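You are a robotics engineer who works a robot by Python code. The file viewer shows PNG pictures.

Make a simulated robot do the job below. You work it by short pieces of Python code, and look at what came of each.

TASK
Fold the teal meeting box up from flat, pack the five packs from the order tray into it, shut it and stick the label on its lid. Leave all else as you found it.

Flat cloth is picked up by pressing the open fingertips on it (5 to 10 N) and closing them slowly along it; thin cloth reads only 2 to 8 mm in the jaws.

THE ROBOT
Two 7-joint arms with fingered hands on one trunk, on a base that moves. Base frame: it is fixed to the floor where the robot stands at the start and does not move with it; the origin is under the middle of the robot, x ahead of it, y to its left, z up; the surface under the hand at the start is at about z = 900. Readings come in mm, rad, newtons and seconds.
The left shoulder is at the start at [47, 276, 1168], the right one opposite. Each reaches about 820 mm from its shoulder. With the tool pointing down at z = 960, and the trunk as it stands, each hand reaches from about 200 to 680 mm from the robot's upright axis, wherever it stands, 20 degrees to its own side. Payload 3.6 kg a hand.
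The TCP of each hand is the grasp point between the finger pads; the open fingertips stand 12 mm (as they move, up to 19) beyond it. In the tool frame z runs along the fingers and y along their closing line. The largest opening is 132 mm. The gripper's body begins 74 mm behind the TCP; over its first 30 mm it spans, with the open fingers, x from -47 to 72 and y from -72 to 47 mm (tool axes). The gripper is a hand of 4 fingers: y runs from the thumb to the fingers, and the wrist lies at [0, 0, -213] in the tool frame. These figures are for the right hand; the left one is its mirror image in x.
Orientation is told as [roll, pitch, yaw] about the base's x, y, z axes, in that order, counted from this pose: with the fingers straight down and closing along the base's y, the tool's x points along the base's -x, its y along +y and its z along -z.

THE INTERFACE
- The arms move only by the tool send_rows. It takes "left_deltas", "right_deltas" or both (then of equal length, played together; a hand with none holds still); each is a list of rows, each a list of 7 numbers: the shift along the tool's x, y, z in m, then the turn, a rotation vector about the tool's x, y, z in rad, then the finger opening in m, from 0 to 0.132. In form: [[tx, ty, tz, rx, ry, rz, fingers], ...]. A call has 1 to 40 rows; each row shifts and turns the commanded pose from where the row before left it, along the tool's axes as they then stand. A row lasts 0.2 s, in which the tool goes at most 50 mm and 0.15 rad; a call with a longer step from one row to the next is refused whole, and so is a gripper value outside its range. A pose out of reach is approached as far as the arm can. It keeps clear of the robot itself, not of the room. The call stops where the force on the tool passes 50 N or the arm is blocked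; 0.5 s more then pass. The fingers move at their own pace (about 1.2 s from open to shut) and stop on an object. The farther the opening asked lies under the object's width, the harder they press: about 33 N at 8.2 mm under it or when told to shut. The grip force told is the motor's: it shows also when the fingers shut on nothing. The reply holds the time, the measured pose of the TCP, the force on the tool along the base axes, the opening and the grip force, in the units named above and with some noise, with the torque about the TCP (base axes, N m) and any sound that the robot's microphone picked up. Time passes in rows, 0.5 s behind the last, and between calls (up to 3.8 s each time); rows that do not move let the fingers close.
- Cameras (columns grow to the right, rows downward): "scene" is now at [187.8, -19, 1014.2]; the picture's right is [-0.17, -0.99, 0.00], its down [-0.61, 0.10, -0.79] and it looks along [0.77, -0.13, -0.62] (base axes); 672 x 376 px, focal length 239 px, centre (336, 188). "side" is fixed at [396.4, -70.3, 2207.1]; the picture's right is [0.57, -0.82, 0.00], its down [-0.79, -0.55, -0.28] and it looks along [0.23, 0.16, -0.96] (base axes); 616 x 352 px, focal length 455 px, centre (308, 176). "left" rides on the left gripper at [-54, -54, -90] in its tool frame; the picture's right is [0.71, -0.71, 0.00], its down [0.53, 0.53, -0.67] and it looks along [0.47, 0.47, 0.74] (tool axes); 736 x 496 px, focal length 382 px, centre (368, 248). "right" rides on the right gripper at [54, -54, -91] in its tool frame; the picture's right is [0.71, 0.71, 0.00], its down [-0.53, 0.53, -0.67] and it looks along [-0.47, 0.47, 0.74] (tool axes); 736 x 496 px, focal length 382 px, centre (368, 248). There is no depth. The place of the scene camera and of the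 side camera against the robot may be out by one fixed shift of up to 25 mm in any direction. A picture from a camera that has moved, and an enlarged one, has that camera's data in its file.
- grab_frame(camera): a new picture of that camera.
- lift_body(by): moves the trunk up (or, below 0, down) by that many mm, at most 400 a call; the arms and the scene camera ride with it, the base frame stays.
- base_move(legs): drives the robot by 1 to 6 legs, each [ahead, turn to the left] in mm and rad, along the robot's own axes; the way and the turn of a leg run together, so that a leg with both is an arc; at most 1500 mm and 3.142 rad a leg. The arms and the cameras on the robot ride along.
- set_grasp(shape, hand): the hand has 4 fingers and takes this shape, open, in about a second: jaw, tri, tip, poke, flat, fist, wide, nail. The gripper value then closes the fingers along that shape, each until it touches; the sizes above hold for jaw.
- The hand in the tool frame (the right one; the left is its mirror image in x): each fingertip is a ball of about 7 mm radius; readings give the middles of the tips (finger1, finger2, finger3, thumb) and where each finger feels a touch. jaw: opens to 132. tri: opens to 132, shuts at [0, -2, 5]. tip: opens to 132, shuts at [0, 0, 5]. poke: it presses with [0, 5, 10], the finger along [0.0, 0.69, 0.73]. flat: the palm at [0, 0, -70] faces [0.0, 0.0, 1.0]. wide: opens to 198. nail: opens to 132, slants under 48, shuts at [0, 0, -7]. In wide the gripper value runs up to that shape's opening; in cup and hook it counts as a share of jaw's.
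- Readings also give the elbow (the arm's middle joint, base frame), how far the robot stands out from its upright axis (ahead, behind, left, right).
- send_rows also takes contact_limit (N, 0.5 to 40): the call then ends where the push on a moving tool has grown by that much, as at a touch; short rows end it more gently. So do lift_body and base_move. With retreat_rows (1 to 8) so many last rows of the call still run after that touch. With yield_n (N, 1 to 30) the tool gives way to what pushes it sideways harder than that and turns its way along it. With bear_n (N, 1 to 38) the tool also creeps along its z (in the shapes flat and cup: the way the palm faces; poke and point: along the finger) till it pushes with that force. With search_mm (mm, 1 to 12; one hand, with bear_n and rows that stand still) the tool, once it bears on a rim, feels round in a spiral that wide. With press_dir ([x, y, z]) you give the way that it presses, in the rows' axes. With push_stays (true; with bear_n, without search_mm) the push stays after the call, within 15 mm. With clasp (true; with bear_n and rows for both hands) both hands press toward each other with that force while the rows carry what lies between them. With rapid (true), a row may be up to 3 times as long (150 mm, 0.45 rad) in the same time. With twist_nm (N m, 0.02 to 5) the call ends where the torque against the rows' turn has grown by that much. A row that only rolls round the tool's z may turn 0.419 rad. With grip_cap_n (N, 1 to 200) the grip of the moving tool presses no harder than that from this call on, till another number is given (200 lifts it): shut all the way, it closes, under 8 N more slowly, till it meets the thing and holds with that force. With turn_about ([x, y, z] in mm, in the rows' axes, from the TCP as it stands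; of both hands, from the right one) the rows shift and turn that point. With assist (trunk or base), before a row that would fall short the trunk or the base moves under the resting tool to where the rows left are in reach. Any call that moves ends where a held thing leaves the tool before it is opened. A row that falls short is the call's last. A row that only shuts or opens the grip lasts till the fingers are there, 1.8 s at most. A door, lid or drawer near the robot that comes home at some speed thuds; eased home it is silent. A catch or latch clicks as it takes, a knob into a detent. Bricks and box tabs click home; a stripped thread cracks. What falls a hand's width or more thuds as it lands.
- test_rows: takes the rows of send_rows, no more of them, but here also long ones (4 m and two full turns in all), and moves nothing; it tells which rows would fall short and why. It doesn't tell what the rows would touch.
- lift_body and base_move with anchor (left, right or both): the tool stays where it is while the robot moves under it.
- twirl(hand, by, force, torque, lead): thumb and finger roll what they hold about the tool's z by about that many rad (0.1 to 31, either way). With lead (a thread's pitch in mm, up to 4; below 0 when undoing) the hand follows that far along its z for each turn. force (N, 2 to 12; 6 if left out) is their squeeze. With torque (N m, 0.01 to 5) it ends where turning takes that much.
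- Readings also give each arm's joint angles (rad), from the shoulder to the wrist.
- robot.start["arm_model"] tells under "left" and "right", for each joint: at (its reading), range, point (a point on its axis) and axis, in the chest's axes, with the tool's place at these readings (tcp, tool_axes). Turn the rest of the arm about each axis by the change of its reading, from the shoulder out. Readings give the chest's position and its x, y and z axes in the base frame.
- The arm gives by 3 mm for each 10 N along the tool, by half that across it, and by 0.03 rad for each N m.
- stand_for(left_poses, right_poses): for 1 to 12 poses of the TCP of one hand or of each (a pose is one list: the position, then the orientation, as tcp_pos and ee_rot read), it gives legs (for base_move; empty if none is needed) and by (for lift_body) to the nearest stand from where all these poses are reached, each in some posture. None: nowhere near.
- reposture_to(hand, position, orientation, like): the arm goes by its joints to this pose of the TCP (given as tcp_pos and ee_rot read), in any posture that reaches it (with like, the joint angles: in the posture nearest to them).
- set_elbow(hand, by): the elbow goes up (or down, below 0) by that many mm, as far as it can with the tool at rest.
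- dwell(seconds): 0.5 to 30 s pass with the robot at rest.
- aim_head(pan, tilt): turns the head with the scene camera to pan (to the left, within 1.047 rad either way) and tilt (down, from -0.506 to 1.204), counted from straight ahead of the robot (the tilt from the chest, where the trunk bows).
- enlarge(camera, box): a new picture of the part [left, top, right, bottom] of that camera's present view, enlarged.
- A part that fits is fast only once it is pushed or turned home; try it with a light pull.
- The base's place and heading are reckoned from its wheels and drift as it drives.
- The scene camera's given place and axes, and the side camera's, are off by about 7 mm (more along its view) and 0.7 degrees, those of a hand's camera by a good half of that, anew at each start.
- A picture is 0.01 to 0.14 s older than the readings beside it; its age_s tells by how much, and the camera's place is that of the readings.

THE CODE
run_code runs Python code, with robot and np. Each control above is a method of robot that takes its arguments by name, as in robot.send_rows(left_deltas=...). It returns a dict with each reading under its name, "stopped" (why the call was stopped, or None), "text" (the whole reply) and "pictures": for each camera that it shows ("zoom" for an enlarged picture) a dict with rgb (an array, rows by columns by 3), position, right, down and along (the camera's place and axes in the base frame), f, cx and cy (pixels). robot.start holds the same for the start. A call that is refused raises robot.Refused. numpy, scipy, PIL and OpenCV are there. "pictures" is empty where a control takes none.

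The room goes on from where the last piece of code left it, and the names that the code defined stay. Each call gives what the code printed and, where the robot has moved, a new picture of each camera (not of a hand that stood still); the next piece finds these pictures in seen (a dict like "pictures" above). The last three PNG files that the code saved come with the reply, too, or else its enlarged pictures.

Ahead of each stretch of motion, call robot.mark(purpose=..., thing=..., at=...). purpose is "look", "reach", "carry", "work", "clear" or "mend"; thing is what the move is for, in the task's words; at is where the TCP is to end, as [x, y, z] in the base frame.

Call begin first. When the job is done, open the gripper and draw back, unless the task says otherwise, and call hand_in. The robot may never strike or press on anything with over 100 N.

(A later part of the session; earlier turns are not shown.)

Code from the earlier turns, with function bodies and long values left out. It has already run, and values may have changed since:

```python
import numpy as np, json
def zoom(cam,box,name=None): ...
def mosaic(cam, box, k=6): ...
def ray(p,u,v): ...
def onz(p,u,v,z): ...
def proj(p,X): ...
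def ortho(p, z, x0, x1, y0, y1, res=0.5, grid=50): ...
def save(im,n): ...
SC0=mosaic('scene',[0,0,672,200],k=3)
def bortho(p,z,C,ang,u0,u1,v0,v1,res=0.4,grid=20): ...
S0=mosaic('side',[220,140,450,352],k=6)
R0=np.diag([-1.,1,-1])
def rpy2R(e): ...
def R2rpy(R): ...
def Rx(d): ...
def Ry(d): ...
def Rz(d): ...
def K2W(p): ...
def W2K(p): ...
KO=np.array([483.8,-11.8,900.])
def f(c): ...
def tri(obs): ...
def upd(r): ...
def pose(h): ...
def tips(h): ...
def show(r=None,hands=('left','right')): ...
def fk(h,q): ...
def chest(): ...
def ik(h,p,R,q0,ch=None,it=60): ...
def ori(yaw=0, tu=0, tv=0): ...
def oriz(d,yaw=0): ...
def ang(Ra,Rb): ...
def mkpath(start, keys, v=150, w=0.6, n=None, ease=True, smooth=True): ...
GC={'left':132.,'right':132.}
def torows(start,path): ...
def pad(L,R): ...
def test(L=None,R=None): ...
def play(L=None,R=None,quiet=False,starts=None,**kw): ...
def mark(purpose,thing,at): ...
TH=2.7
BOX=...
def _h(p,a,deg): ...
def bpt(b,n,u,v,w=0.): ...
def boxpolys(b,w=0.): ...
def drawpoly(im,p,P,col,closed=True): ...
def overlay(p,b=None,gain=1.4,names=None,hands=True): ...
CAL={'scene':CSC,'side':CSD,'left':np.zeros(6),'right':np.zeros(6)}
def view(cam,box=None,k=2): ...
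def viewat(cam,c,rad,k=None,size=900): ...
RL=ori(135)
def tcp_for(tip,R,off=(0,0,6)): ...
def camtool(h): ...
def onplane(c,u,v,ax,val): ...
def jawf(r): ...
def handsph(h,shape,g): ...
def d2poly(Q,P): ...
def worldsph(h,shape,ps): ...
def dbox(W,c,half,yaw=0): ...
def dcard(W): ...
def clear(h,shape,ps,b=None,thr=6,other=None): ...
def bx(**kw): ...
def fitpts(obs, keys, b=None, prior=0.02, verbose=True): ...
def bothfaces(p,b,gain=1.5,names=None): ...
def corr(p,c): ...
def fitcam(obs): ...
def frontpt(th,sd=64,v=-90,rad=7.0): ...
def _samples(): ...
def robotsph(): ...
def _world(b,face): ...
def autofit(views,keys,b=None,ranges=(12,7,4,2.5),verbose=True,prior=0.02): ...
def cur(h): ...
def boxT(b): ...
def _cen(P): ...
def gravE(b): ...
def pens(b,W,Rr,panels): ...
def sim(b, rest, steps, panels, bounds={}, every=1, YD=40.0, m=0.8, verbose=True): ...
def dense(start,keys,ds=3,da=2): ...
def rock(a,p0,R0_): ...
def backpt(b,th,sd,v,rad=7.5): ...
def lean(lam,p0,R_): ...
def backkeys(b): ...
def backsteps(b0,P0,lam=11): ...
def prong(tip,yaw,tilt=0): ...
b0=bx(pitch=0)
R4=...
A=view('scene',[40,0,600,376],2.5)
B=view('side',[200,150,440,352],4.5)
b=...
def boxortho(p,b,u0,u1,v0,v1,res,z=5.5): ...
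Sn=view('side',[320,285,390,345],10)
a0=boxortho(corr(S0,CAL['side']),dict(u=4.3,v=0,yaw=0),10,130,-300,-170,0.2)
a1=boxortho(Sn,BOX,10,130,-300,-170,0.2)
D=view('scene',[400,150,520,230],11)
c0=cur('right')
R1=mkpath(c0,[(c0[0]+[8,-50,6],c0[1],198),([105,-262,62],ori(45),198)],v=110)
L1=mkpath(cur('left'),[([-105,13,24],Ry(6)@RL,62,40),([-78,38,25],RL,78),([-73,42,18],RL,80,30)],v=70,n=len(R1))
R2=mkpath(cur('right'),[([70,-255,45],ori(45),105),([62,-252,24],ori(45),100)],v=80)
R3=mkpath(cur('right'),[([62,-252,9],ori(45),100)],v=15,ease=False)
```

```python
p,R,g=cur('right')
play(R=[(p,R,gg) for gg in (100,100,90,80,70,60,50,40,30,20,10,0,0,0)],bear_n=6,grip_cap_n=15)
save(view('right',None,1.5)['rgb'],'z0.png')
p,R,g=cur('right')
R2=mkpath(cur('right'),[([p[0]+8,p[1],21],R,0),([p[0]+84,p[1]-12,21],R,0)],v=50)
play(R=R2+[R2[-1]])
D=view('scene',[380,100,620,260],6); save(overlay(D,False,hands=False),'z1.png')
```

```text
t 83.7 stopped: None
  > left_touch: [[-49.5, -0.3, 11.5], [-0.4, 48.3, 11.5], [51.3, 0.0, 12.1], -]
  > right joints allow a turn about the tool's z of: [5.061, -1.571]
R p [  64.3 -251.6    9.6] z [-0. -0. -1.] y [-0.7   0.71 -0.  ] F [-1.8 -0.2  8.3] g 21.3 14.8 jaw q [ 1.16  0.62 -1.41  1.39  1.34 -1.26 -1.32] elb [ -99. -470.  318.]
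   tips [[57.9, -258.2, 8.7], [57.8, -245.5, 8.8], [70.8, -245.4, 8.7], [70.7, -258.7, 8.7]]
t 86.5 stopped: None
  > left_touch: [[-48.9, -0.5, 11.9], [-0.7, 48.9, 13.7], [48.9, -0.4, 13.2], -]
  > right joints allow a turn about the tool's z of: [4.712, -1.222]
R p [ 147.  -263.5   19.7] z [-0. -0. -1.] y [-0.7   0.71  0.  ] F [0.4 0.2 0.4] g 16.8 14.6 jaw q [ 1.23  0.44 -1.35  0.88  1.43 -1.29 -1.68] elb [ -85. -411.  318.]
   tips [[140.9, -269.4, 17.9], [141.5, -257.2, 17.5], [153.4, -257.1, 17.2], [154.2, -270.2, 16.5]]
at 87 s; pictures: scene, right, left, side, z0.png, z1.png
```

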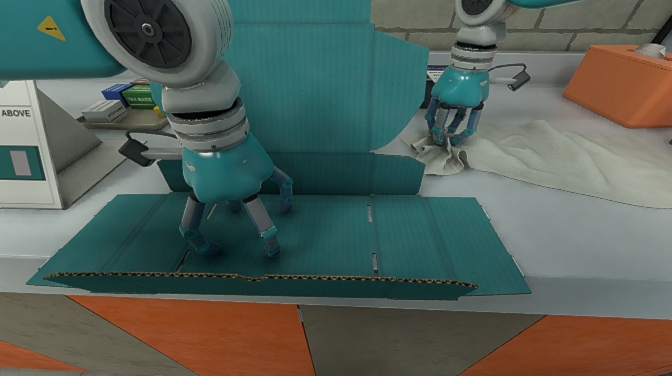

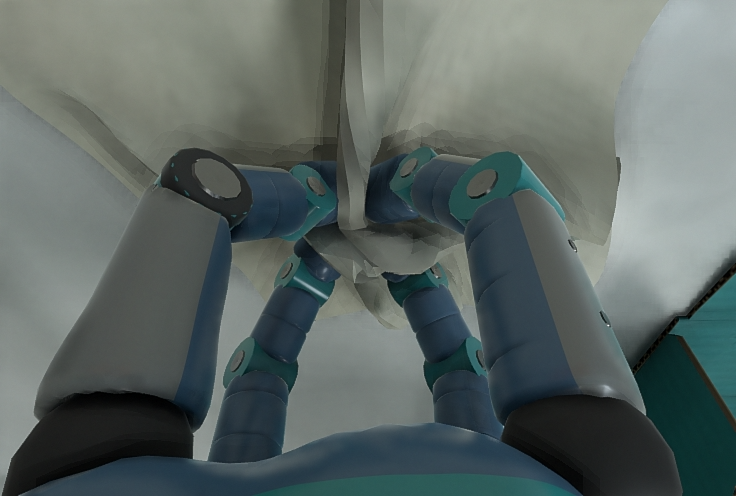

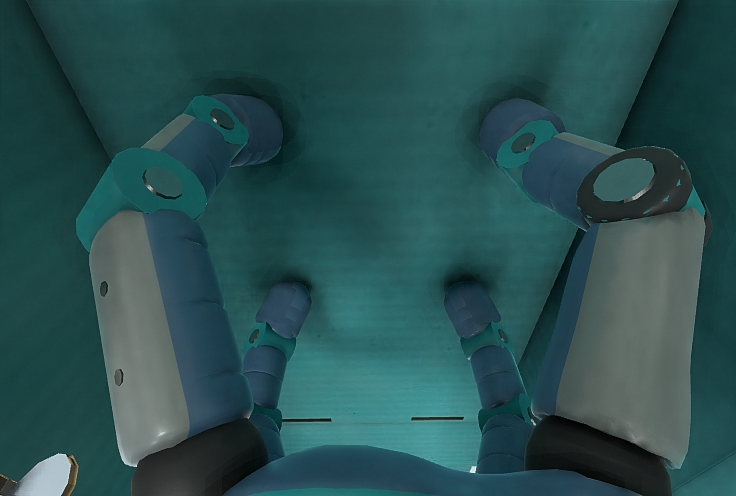

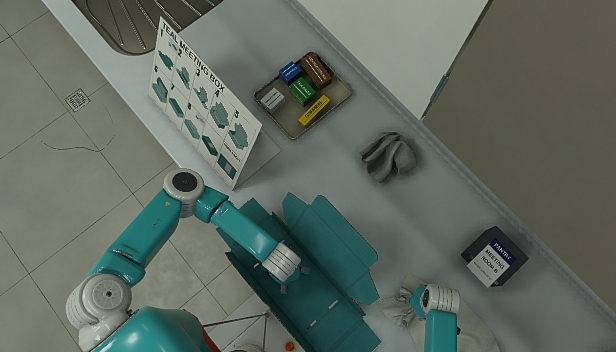

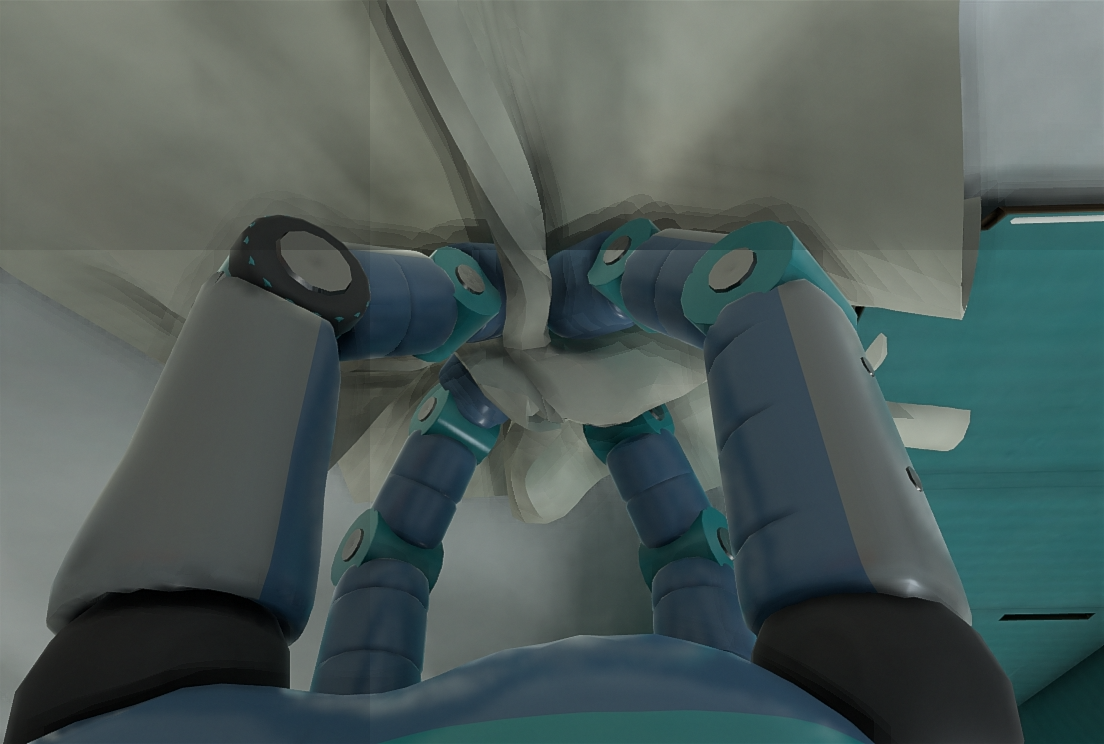

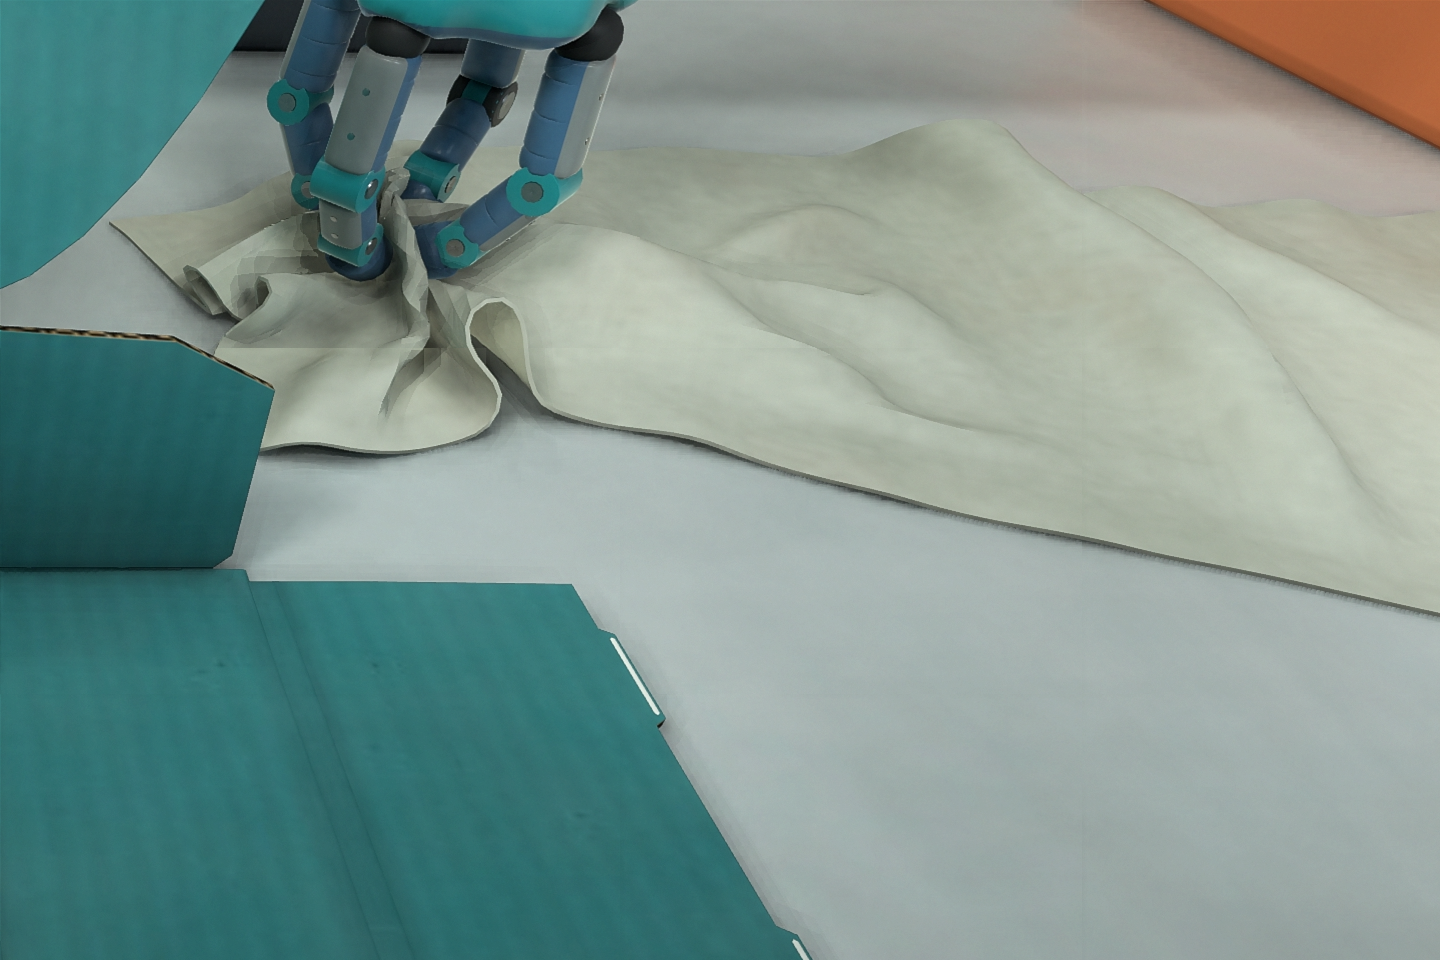

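```python
p,R,g=cur('right')
R2=mkpath(cur('right'),[([p[0]+2,p[1]+2,12.5],R,0)],v=25,ease=False)
play(R=R2,quiet=True)
q=R2[-1][0]
play(R=[(q+[0,0,1.0],R,gg) for gg in (15,30,45,60,75,90,100,100)],bear_n=3,grip_cap_n=200,quiet=True)
mark('clear','cloth',[135,-262,70])
R3=mkpath(cur('right'),[(q+[0,0,25],R,100),([135,-265,70],R,100)],v=70)
play(R=R3)
Aall=view('scene',[0,0,672,376],2)
a1=bortho(Aall,902,KO,np.radians(-14),-120,450,-750,-100,res=1,grid=50)
a0=bortho(corr(SC0,CAL['scene']),902,KO,np.radians(-14),-120,450,-750,-100,res=1,grid=50)
save(np.hstack([a0,a1]),'z1.png')
```

```text
t 95.3 stopped: None
  > left_touch: [[-47.5, -1.1, 12.8], [0.1, 47.8, 12.6], [47.9, -0.8, 12.8], -]
  > right joints allow a turn about the tool's z of: [4.538, -1.396]
R p [ 136.  -266.2   69.9] z [-0. -0. -1.] y [-0.7   0.71 -0.  ] F [ 0.  -0.5  0.5] g 99.9 0.0 jaw q [ 1.26  0.56 -1.31  1.09  1.43 -1.38 -1.58] elb [ -87. -442.  342.]
   tips [[95.2, -306.3, 65.1], [95.7, -225.5, 64.4], [175.9, -227.0, 64.2], [175.9, -306.7, 65.7]]
at 95 s; pictures: scene, right, side, z1.png
```

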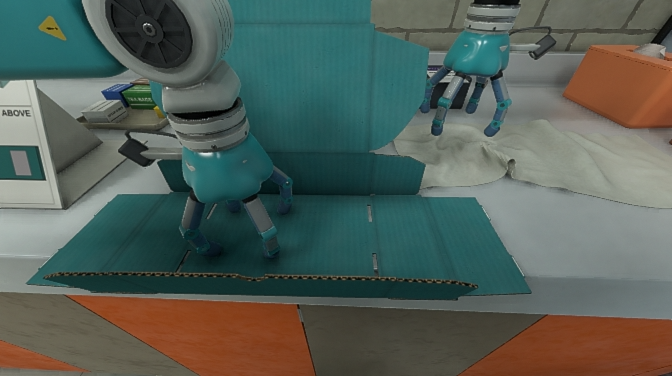

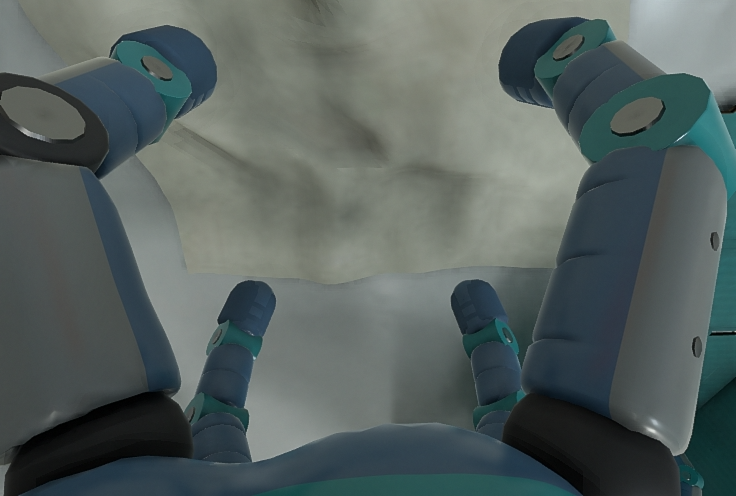

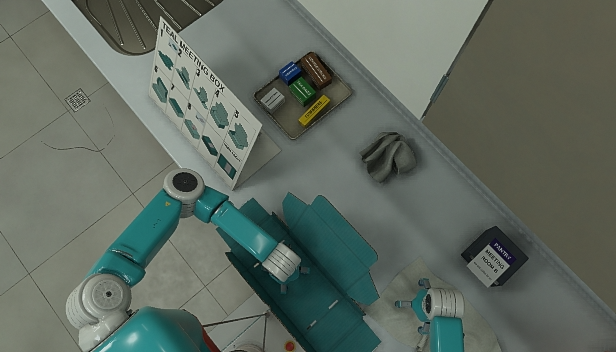

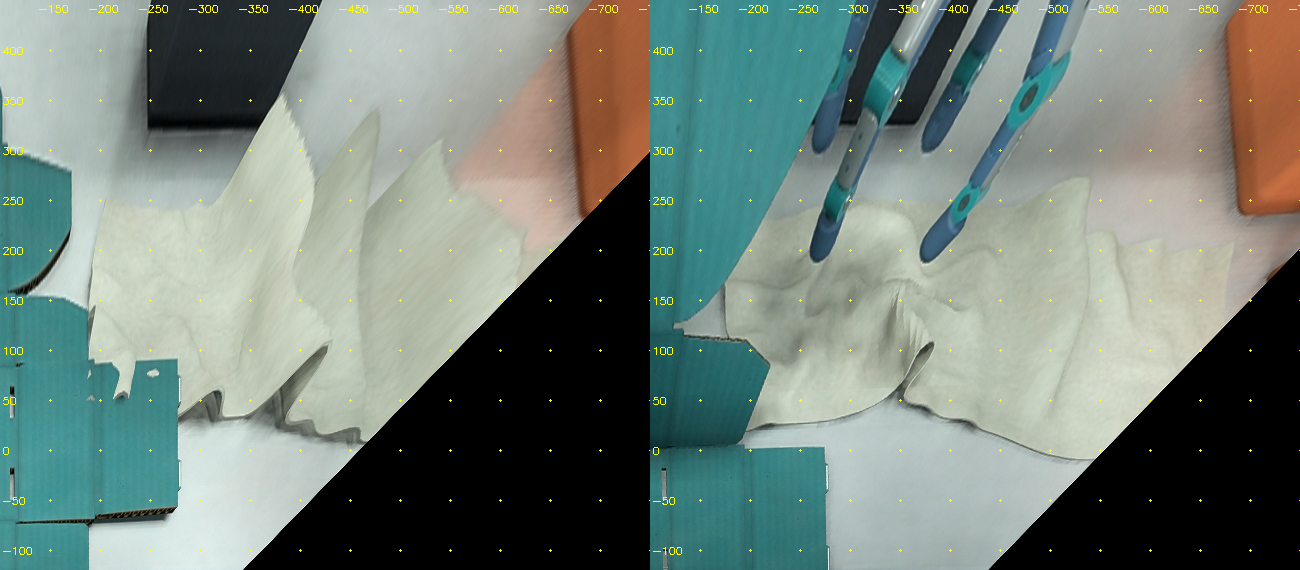

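```python
A=view('scene',[40,0,600,376],2.5); B=view('side',[200,150,440,352],4.5)
BOX.update(autofit([A,B],['u','v','yaw','front','back','lid','wR','wL','tuck','eBR','eFR','eFL','eBL']))
BOX['eBL']=0
def lead(h,tip,az,g=132,fi='f2',tilt=0):
    # finger fi leads, pointing to azimuth az (from the hand's axis); tilt swings the fingers toward az
    m=1 if h=='right' else -1
    d={'f1':(m,0),'f2':(0,1),'f3':(-m,0),'th':(0,-1)}[fi]; w=R0@np.array([d[0],d[1],0]); a0=np.degrees(np.arctan2(w[1],w[0]))
    R=Rz(az)@Ry(-tilt)@Rz(-a0)@R0
    return (np.array(tip,float)-R@np.array([d[0]*(g/2+7),d[1]*(g/2+7),5]),R,g)
def earpt(b,n,phi,sd=50,hz=42,rad=9.5):
    su=1 if n[1]=='B' else -1; sv=1 if n[2]=='L' else -1
    return bpt(dict(b,**{n:phi}),n,su*(76.5+hz),sv*(115.5+sd),-TH-rad)
def pathclear(h,shape,P,bs,other=None,skip=(),thr=6):
    for i,q in enumerate(P):
        b=bs[i] if isinstance(bs,list) else bs
        c=[x for x in clear(h,shape,q,b,thr=thr,other=other) if (x[0][:2],x[1]) not in skip]
        if c: print(i,q[0].round(0),c)
Lh=('left','jaw',(pose('left')[0],RL,80))
phis=[0,20,45,70,95,115,131]; azs=[135,130,120,108,97,90,85]
kB=[lead('right',earpt(BOX,'eBR',f),a) for f,a in zip(phis,azs)]
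pathclear('right','jaw',kB,[bx(eBR=f) for f in phis],Lh)
kB0=lead('right',earpt(BOX,'eBR',0,rad=22)+[0,-4,3],135)
R1=mkpath(cur('right'),[kB0],v=90); pathclear('right','jaw',R1,BOX,Lh)
R2=mkpath(R1[-1],kB,v=60)
R3=mkpath(R2[-1],[lead('right',earpt(BOX,'eBR',105),86),lead('right',earpt(BOX,'eBR',80,rad=20),84)],v=80)
test(R=R1+R2+R3)
```

```text
{'u': (-76.4, 0.2), 'v': (-2.4, 0.2), 'yaw': (1.1, 0.1), 'front': (76.5, 0.3), 'back': (85.6, 0.5), 'lid': (-21.4, 0.8), 'wR': (11.4, 1.7), 'wL': (-1.0, 1.2), 'tuck': (-0.5, 1.5), 'eBR': (-1.3, 0.8), 'eFR': (-1.1, 0.6), 'eFL': (0.1, 0.5), 'eBL': (-0.6, 0.7)} n 697 med 0.27
0 [  69. -218.   48.] [('f2d', 'eBR', -2.2)]
1 [  47. -223.   49.] [('f2d', 'eBR', -2.4)]
2 [  15. -223.   51.] [('f2d', 'eBR', -2.3)]
3 [ -15. -214.   52.] [('f2d', 'eBR', -1.9)]
4 [ -36. -196.   53.] [('f2d', 'eBR', -1.4)]
5 [ -44. -179.   53.] [('f2d', 'eBR', -0.8)]
6 [ -46. -165.   52.] [('f2d', 'eBR', -0.3)]
TEST every row is in reach
right fingertips at the last pose, as now bent (base frame): [[331.0, -194.0, 947.0], [404.0, -160.0, 947.0], [437.0, -232.0, 947.0], [365.0, -267.0, 947.0]]
at 95 s; pictures: scene, side, 543_zoom.png, 544_zoom.png, 545_zoom.png
```

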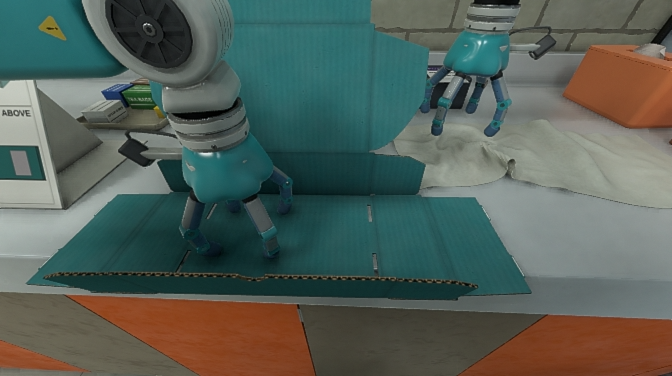

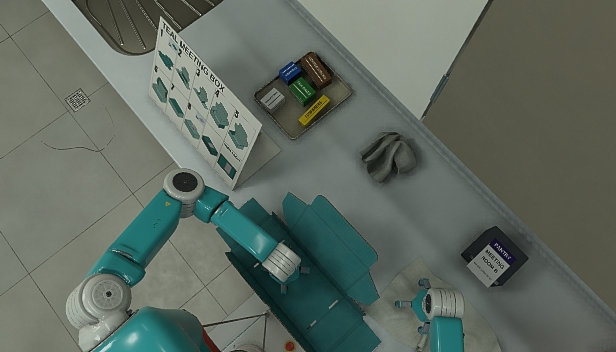

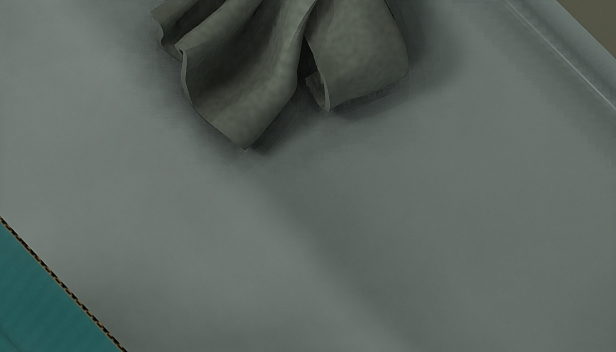

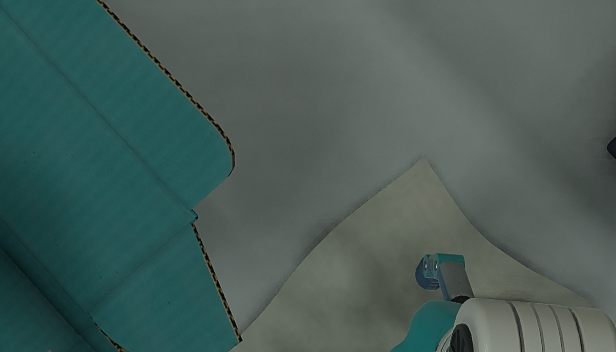

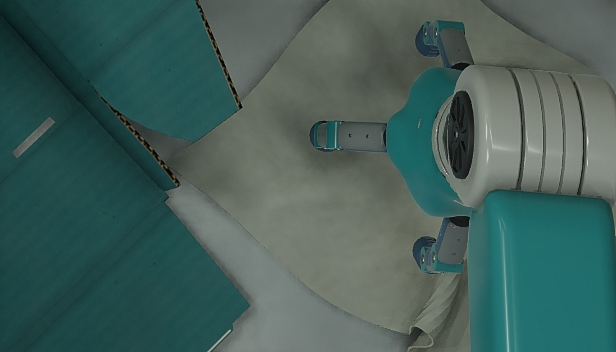

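```python
mark('reach','back right ear of the teal box',R1[-1][0])
R1=mkpath(cur('right'),[kB0]+kB,v=70)
play(R=R1,quiet=True)
mark('work','back right ear of the teal box',R3[-1][0])
show(hands=['right'])
A=view('scene',[200,100,560,330],3.5); B=view('side',[270,240,400,352],6)
b=autofit([A,B],['u','v','yaw','back','eBR'],bx(eBR=128),ranges=(14,10,6,3))
play(R=R3)
A=view('scene',[200,100,560,330],3.5); B=view('side',[270,240,400,352],6)
b=autofit([A,B],['u','v','yaw','back','eBR','lid'],dict(b,eBR=88),ranges=(14,10,6,3))
save(overlay(A,b),'z0.png'); save(overlay(B,b),'z1.png')
```

```text
R p [ -46.2 -164.4   52.6] z [ 0. -0. -1.] y [ 0.09  1.   -0.  ] F [-0.  -0.7  0.1] g 130.7 0.2 jaw q [ 1.13  0.53 -1.33  1.81  1.2  -1.49 -0.  ] elb [-100. -446.  296.]
   tips [[-118.2, -158.0, 47.8], [-40.5, -89.8, 47.2], [26.8, -170.1, 47.1], [-52.4, -237.5, 47.7]]
{'u': (-77.0, 0.4), 'v': (-2.5, 0.3), 'yaw': (1.3, 0.2), 'back': (84.6, 0.2), 'eBR': (128.5, 0.6)} n 294 med 0.27
t 101.0 stopped: None
  > left_touch: [[-46.5, 0.2, 12.4], [-0.4, 48.4, 12.6], [48.8, -0.4, 13.6], -]
  > right joints allow a turn about the tool's z of: [3.316, -2.967]
R p [ -48.2 -222.3   50.7] z [-0.  0. -1.] y [0.1  0.99 0.  ] F [-0.5  0.7 -0.3] g 130.5 0.0 jaw q [ 1.08  0.7  -1.31  1.91  1.21 -1.46 -0.05] elb [-118. -495.  307.]
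   tips [[-120.1, -214.5, 46.4], [-40.2, -150.9, 46.5], [24.7, -229.4, 44.7], [-55.8, -295.2, 45.4]]
{'u': (-77.0, 0.4), 'v': (-2.5, 0.3), 'yaw': (1.3, 0.1), 'back': (83.1, 0.7), 'eBR': (85.7, 0.5), 'lid': (-20.9, 1.0)} n 342 med 0.26
at 101 s; pictures: scene, right, side, z0.png, z1.png
```

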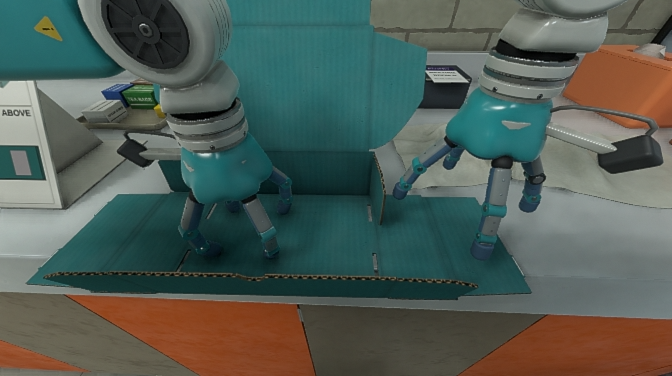

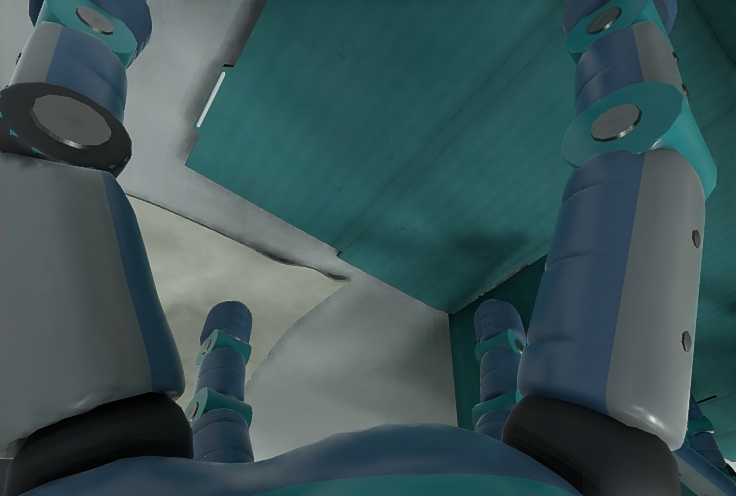

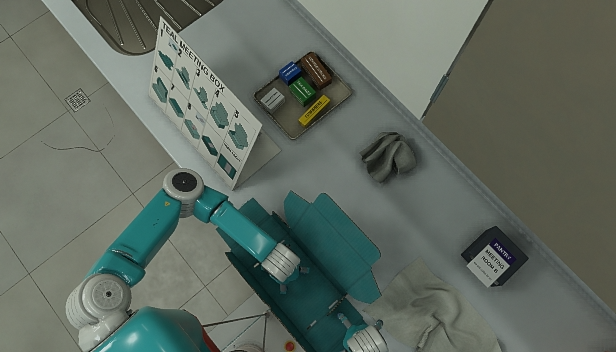

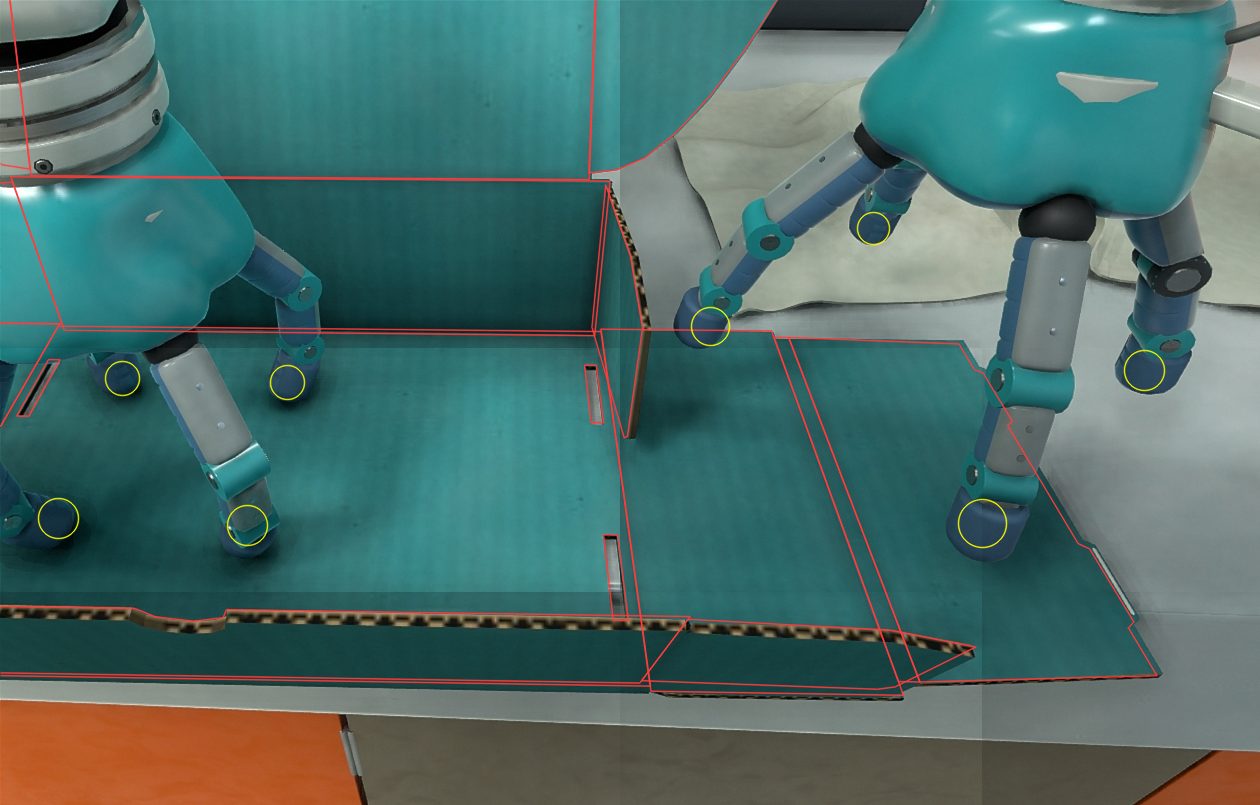

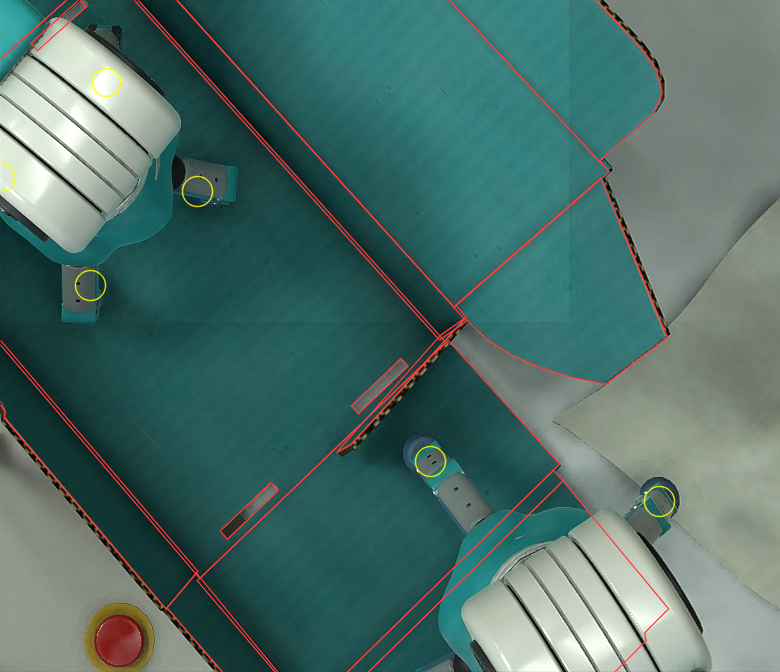

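```python
BOX.update(b); BOX['back']=84
def wallpt(b,th,v,sd=48,rad=9.5): return bpt(dict(b,front=th),'front',-76.5-sd,v,-TH-rad)
kA=[lead('right',[-80,-190,52],80),lead('right',[-150,-222,52],68),lead('right',[-190,-200,50],55),lead('right',[-192,-150,48],45),lead('right',wallpt(BOX,72,-106),42)]
kW=[lead('right',wallpt(BOX,t,-106),42) for t in (85,100)]
b1=bx(front=86.5)
phis=[0,20,45,70,95,115,133]; azs=[42,48,60,72,84,91,96]
kE=[lead('right',earpt(b1,'eFR',0,sd=20,rad=12),42)]+[lead('right',earpt(b1,'eFR',f),a) for f,a in zip(phis,azs)]
R1=mkpath(cur('right'),kA,v=130); pathclear('right','jaw',R1,BOX,Lh)
print('wall'); pathclear('right','jaw',kW,[bx(front=85),bx(front=100)],Lh)
print('ear'); pathclear('right','jaw',kE,[b1]+[dict(b1,eFR=f) for f in phis],Lh)
R2=mkpath(R1[-1],kW+kE,v=60)
R3=mkpath(R2[-1],[lead('right',earpt(b1,'eFR',105),95),lead('right',earpt(b1,'eFR',80,rad=22),95)],v=80)
test(R=R1+R2+R3)
```

```text
12 [-236. -171.   51.] [('f2d', 'front', 4.9), ('f2d', 'eFR', 5.0)]
13 [-230. -160.   49.] [('f2d', 'front', -1.2), ('f2m', 'eFR', 3.3)]
wall
0 [-220. -159.   54.] [('f2d', 'front', -2.5), ('f2m', 'eFR', 3.5)]
1 [-208. -159.   56.] [('f2T', 'front', 1.2), ('f2T', 'eFR', 5.1)]
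ear
0 [-221. -189.   48.] [('f2d', 'eFR', 0.1)]
1 [-217. -219.   48.] [('f2d', 'eFR', -2.1)]
2 [-194. -225.   49.] [('f2d', 'eFR', -2.3)]
3 [-161. -225.   51.] [('f2d', 'eFR', -2.2)]
4 [-132. -216.   52.] [('f2d', 'eFR', -1.9)]
5 [-110. -198.   52.] [('f2d', 'eFR', -1.4)]
6 [-103. -180.   52.] [('f2d', 'eFR', -0.9)]
7 [-103. -165.   52.] [('f2d', 'eFR', -0.4)]
TEST right hand would fall short: row 9 (row 9: joint 4, 6 at its end (1 is at the shoulder); short by 20.0 mm and 0.07 rad; another posture of the arm reaches the last pose; with assist the robot looks for a place from which the rows are in reach)
right fingertips at the last pose, as now bent (base frame): [[260.0, -192.0, 947.0], [344.0, -132.0, 947.0], [405.0, -214.0, 948.0], [321.0, -275.0, 948.0]]
at 101 s; pictures: scene, side
```

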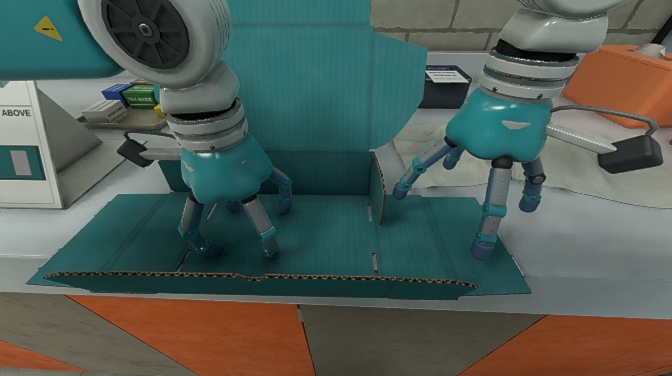

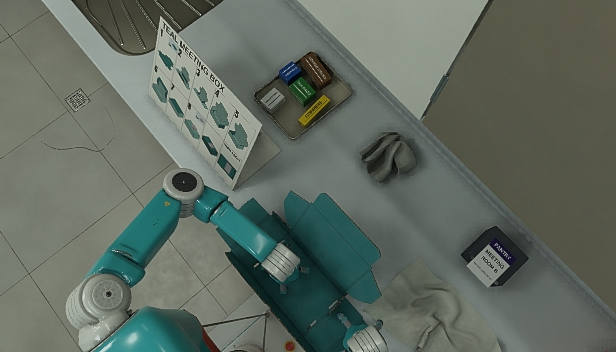

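```python
kA=[lead('right',[-75,-188,50],88),lead('right',[-140,-212,48],90),lead('right',[-178,-208,48],90),lead('right',[-186,-170,48],88),lead('right',wallpt(BOX,73,-106),86)]
kW=[lead('right',wallpt(BOX,t,-106),86) for t in (87,102)]
phis=[0,20,45,70,95,115,133]; azs=[86,86,87,89,91,94,96]
kE=[lead('right',earpt(b1,'eFR',0,sd=22,rad=12),86)]+[lead('right',earpt(b1,'eFR',f),a) for f,a in zip(phis,azs)]
R1=mkpath(cur('right'),kA,v=120); pathclear('right','jaw',R1,BOX,Lh)
print('wall'); pathclear('right','jaw',kW,[bx(front=85),bx(front=100)],Lh)
print('ear'); pathclear('right','jaw',kE,[b1]+[dict(b1,eFR=f) for f in phis],Lh)
R2=mkpath(R1[-1],kW+kE,v=60)
R3=mkpath(R2[-1],[lead('right',earpt(b1,'eFR',105),95),lead('right',earpt(b1,'eFR',80,rad=22),95)],v=80)
r=test(R=R1+R2+R3)
```

```text
10 [-184. -195.   51.] [('f2m', 'front', 2.4), ('f2m', 'eFR', 2.3)]
11 [-181. -184.   50.] [('f2m', 'front', -2.7), ('f2m', 'eFR', 0.9)]
wall
0 [-170. -183.   54.] [('f2m', 'front', -2.9), ('f2m', 'eFR', 1.6)]
1 [-157. -183.   56.] [('f2T', 'front', -0.5), ('f2T', 'eFR', 4.0)]
ear
0 [-171. -215.   48.] [('f2m', 'eFR', 1.2)]
1 [-168. -243.   48.] [('f2d', 'eFR', -0.7)]
2 [-150. -243.   49.] [('f2d', 'eFR', -1.3)]
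3 [-129. -235.   51.] [('f2d', 'eFR', -1.7)]
4 [-111. -219.   52.] [('f2d', 'eFR', -1.8)]
5 [-101. -198.   52.] [('f2d', 'eFR', -1.4)]
6 [ -99. -180.   52.] [('f2d', 'eFR', -0.9)]
7 [-103. -165.   52.] [('f2d', 'eFR', -0.4)]
TEST every row is in reach
right fingertips at the last pose, as now bent (base frame): [[260.0, -192.0, 947.0], [343.0, -132.0, 947.0], [405.0, -214.0, 948.0], [321.0, -275.0, 948.0]]
at 101 s; pictures: scene, side
```

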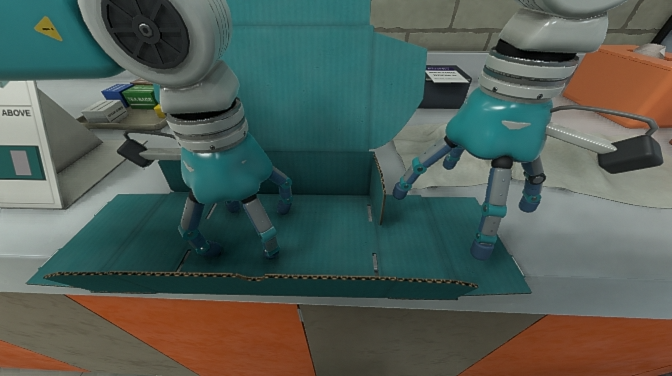

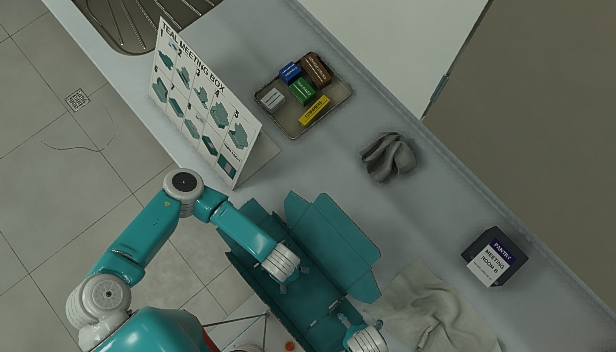

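```python
mark('reach','front right ear of the teal box',R1[-1][0])
play(R=R1,quiet=True)
mark('work','front right ear of the teal box',R3[-1][0])
play(R=R2+R3,starts={'right':R1[-1]})
A=view('scene',[200,100,560,330],3.5); B=view('side',[250,230,400,352],6)
b=autofit([A,B],['u','v','yaw','back','front','eBR','eFR','lid'],bx(eFR=88,front=85),ranges=(14,10,6,3))
save(overlay(A,b),'z0.png'); save(overlay(B,b),'z1.png')
```

```text
t 109.1 stopped: None
  > left_touch: [[-47.9, 0.5, 13.9], [-0.1, 48.6, 13.7], [46.4, 0.4, 12.4], -]
  > right joints allow a turn about the tool's z of: [3.316, -3.142]
R p [-100.1 -222.    51.3] z [ 0. -0. -1.] y [-0.09  1.   -0.  ] F [0.  0.3 0.4] g 130.9 0.1 jaw q [ 1.05  0.72 -1.35  2.1   1.15 -1.5  -0.08] elb [-124. -505.  301.]
   tips [[-172.1, -228.4, 46.5], [-105.7, -149.1, 45.3], [-27.2, -214.9, 45.8], [-93.3, -295.1, 46.7]]
{'u': (-76.9, 0.6), 'v': (-2.3, 0.3), 'yaw': (1.2, 0.2), 'back': (82.9, 0.7), 'front': (84.2, 0.5), 'eBR': (85.6, 0.5), 'eFR': (86.2, 1.0), 'lid': (-20.7, 1.0)} n 369 med 0.29
at 109 s; pictures: scene, right, side, z0.png, z1.png
```

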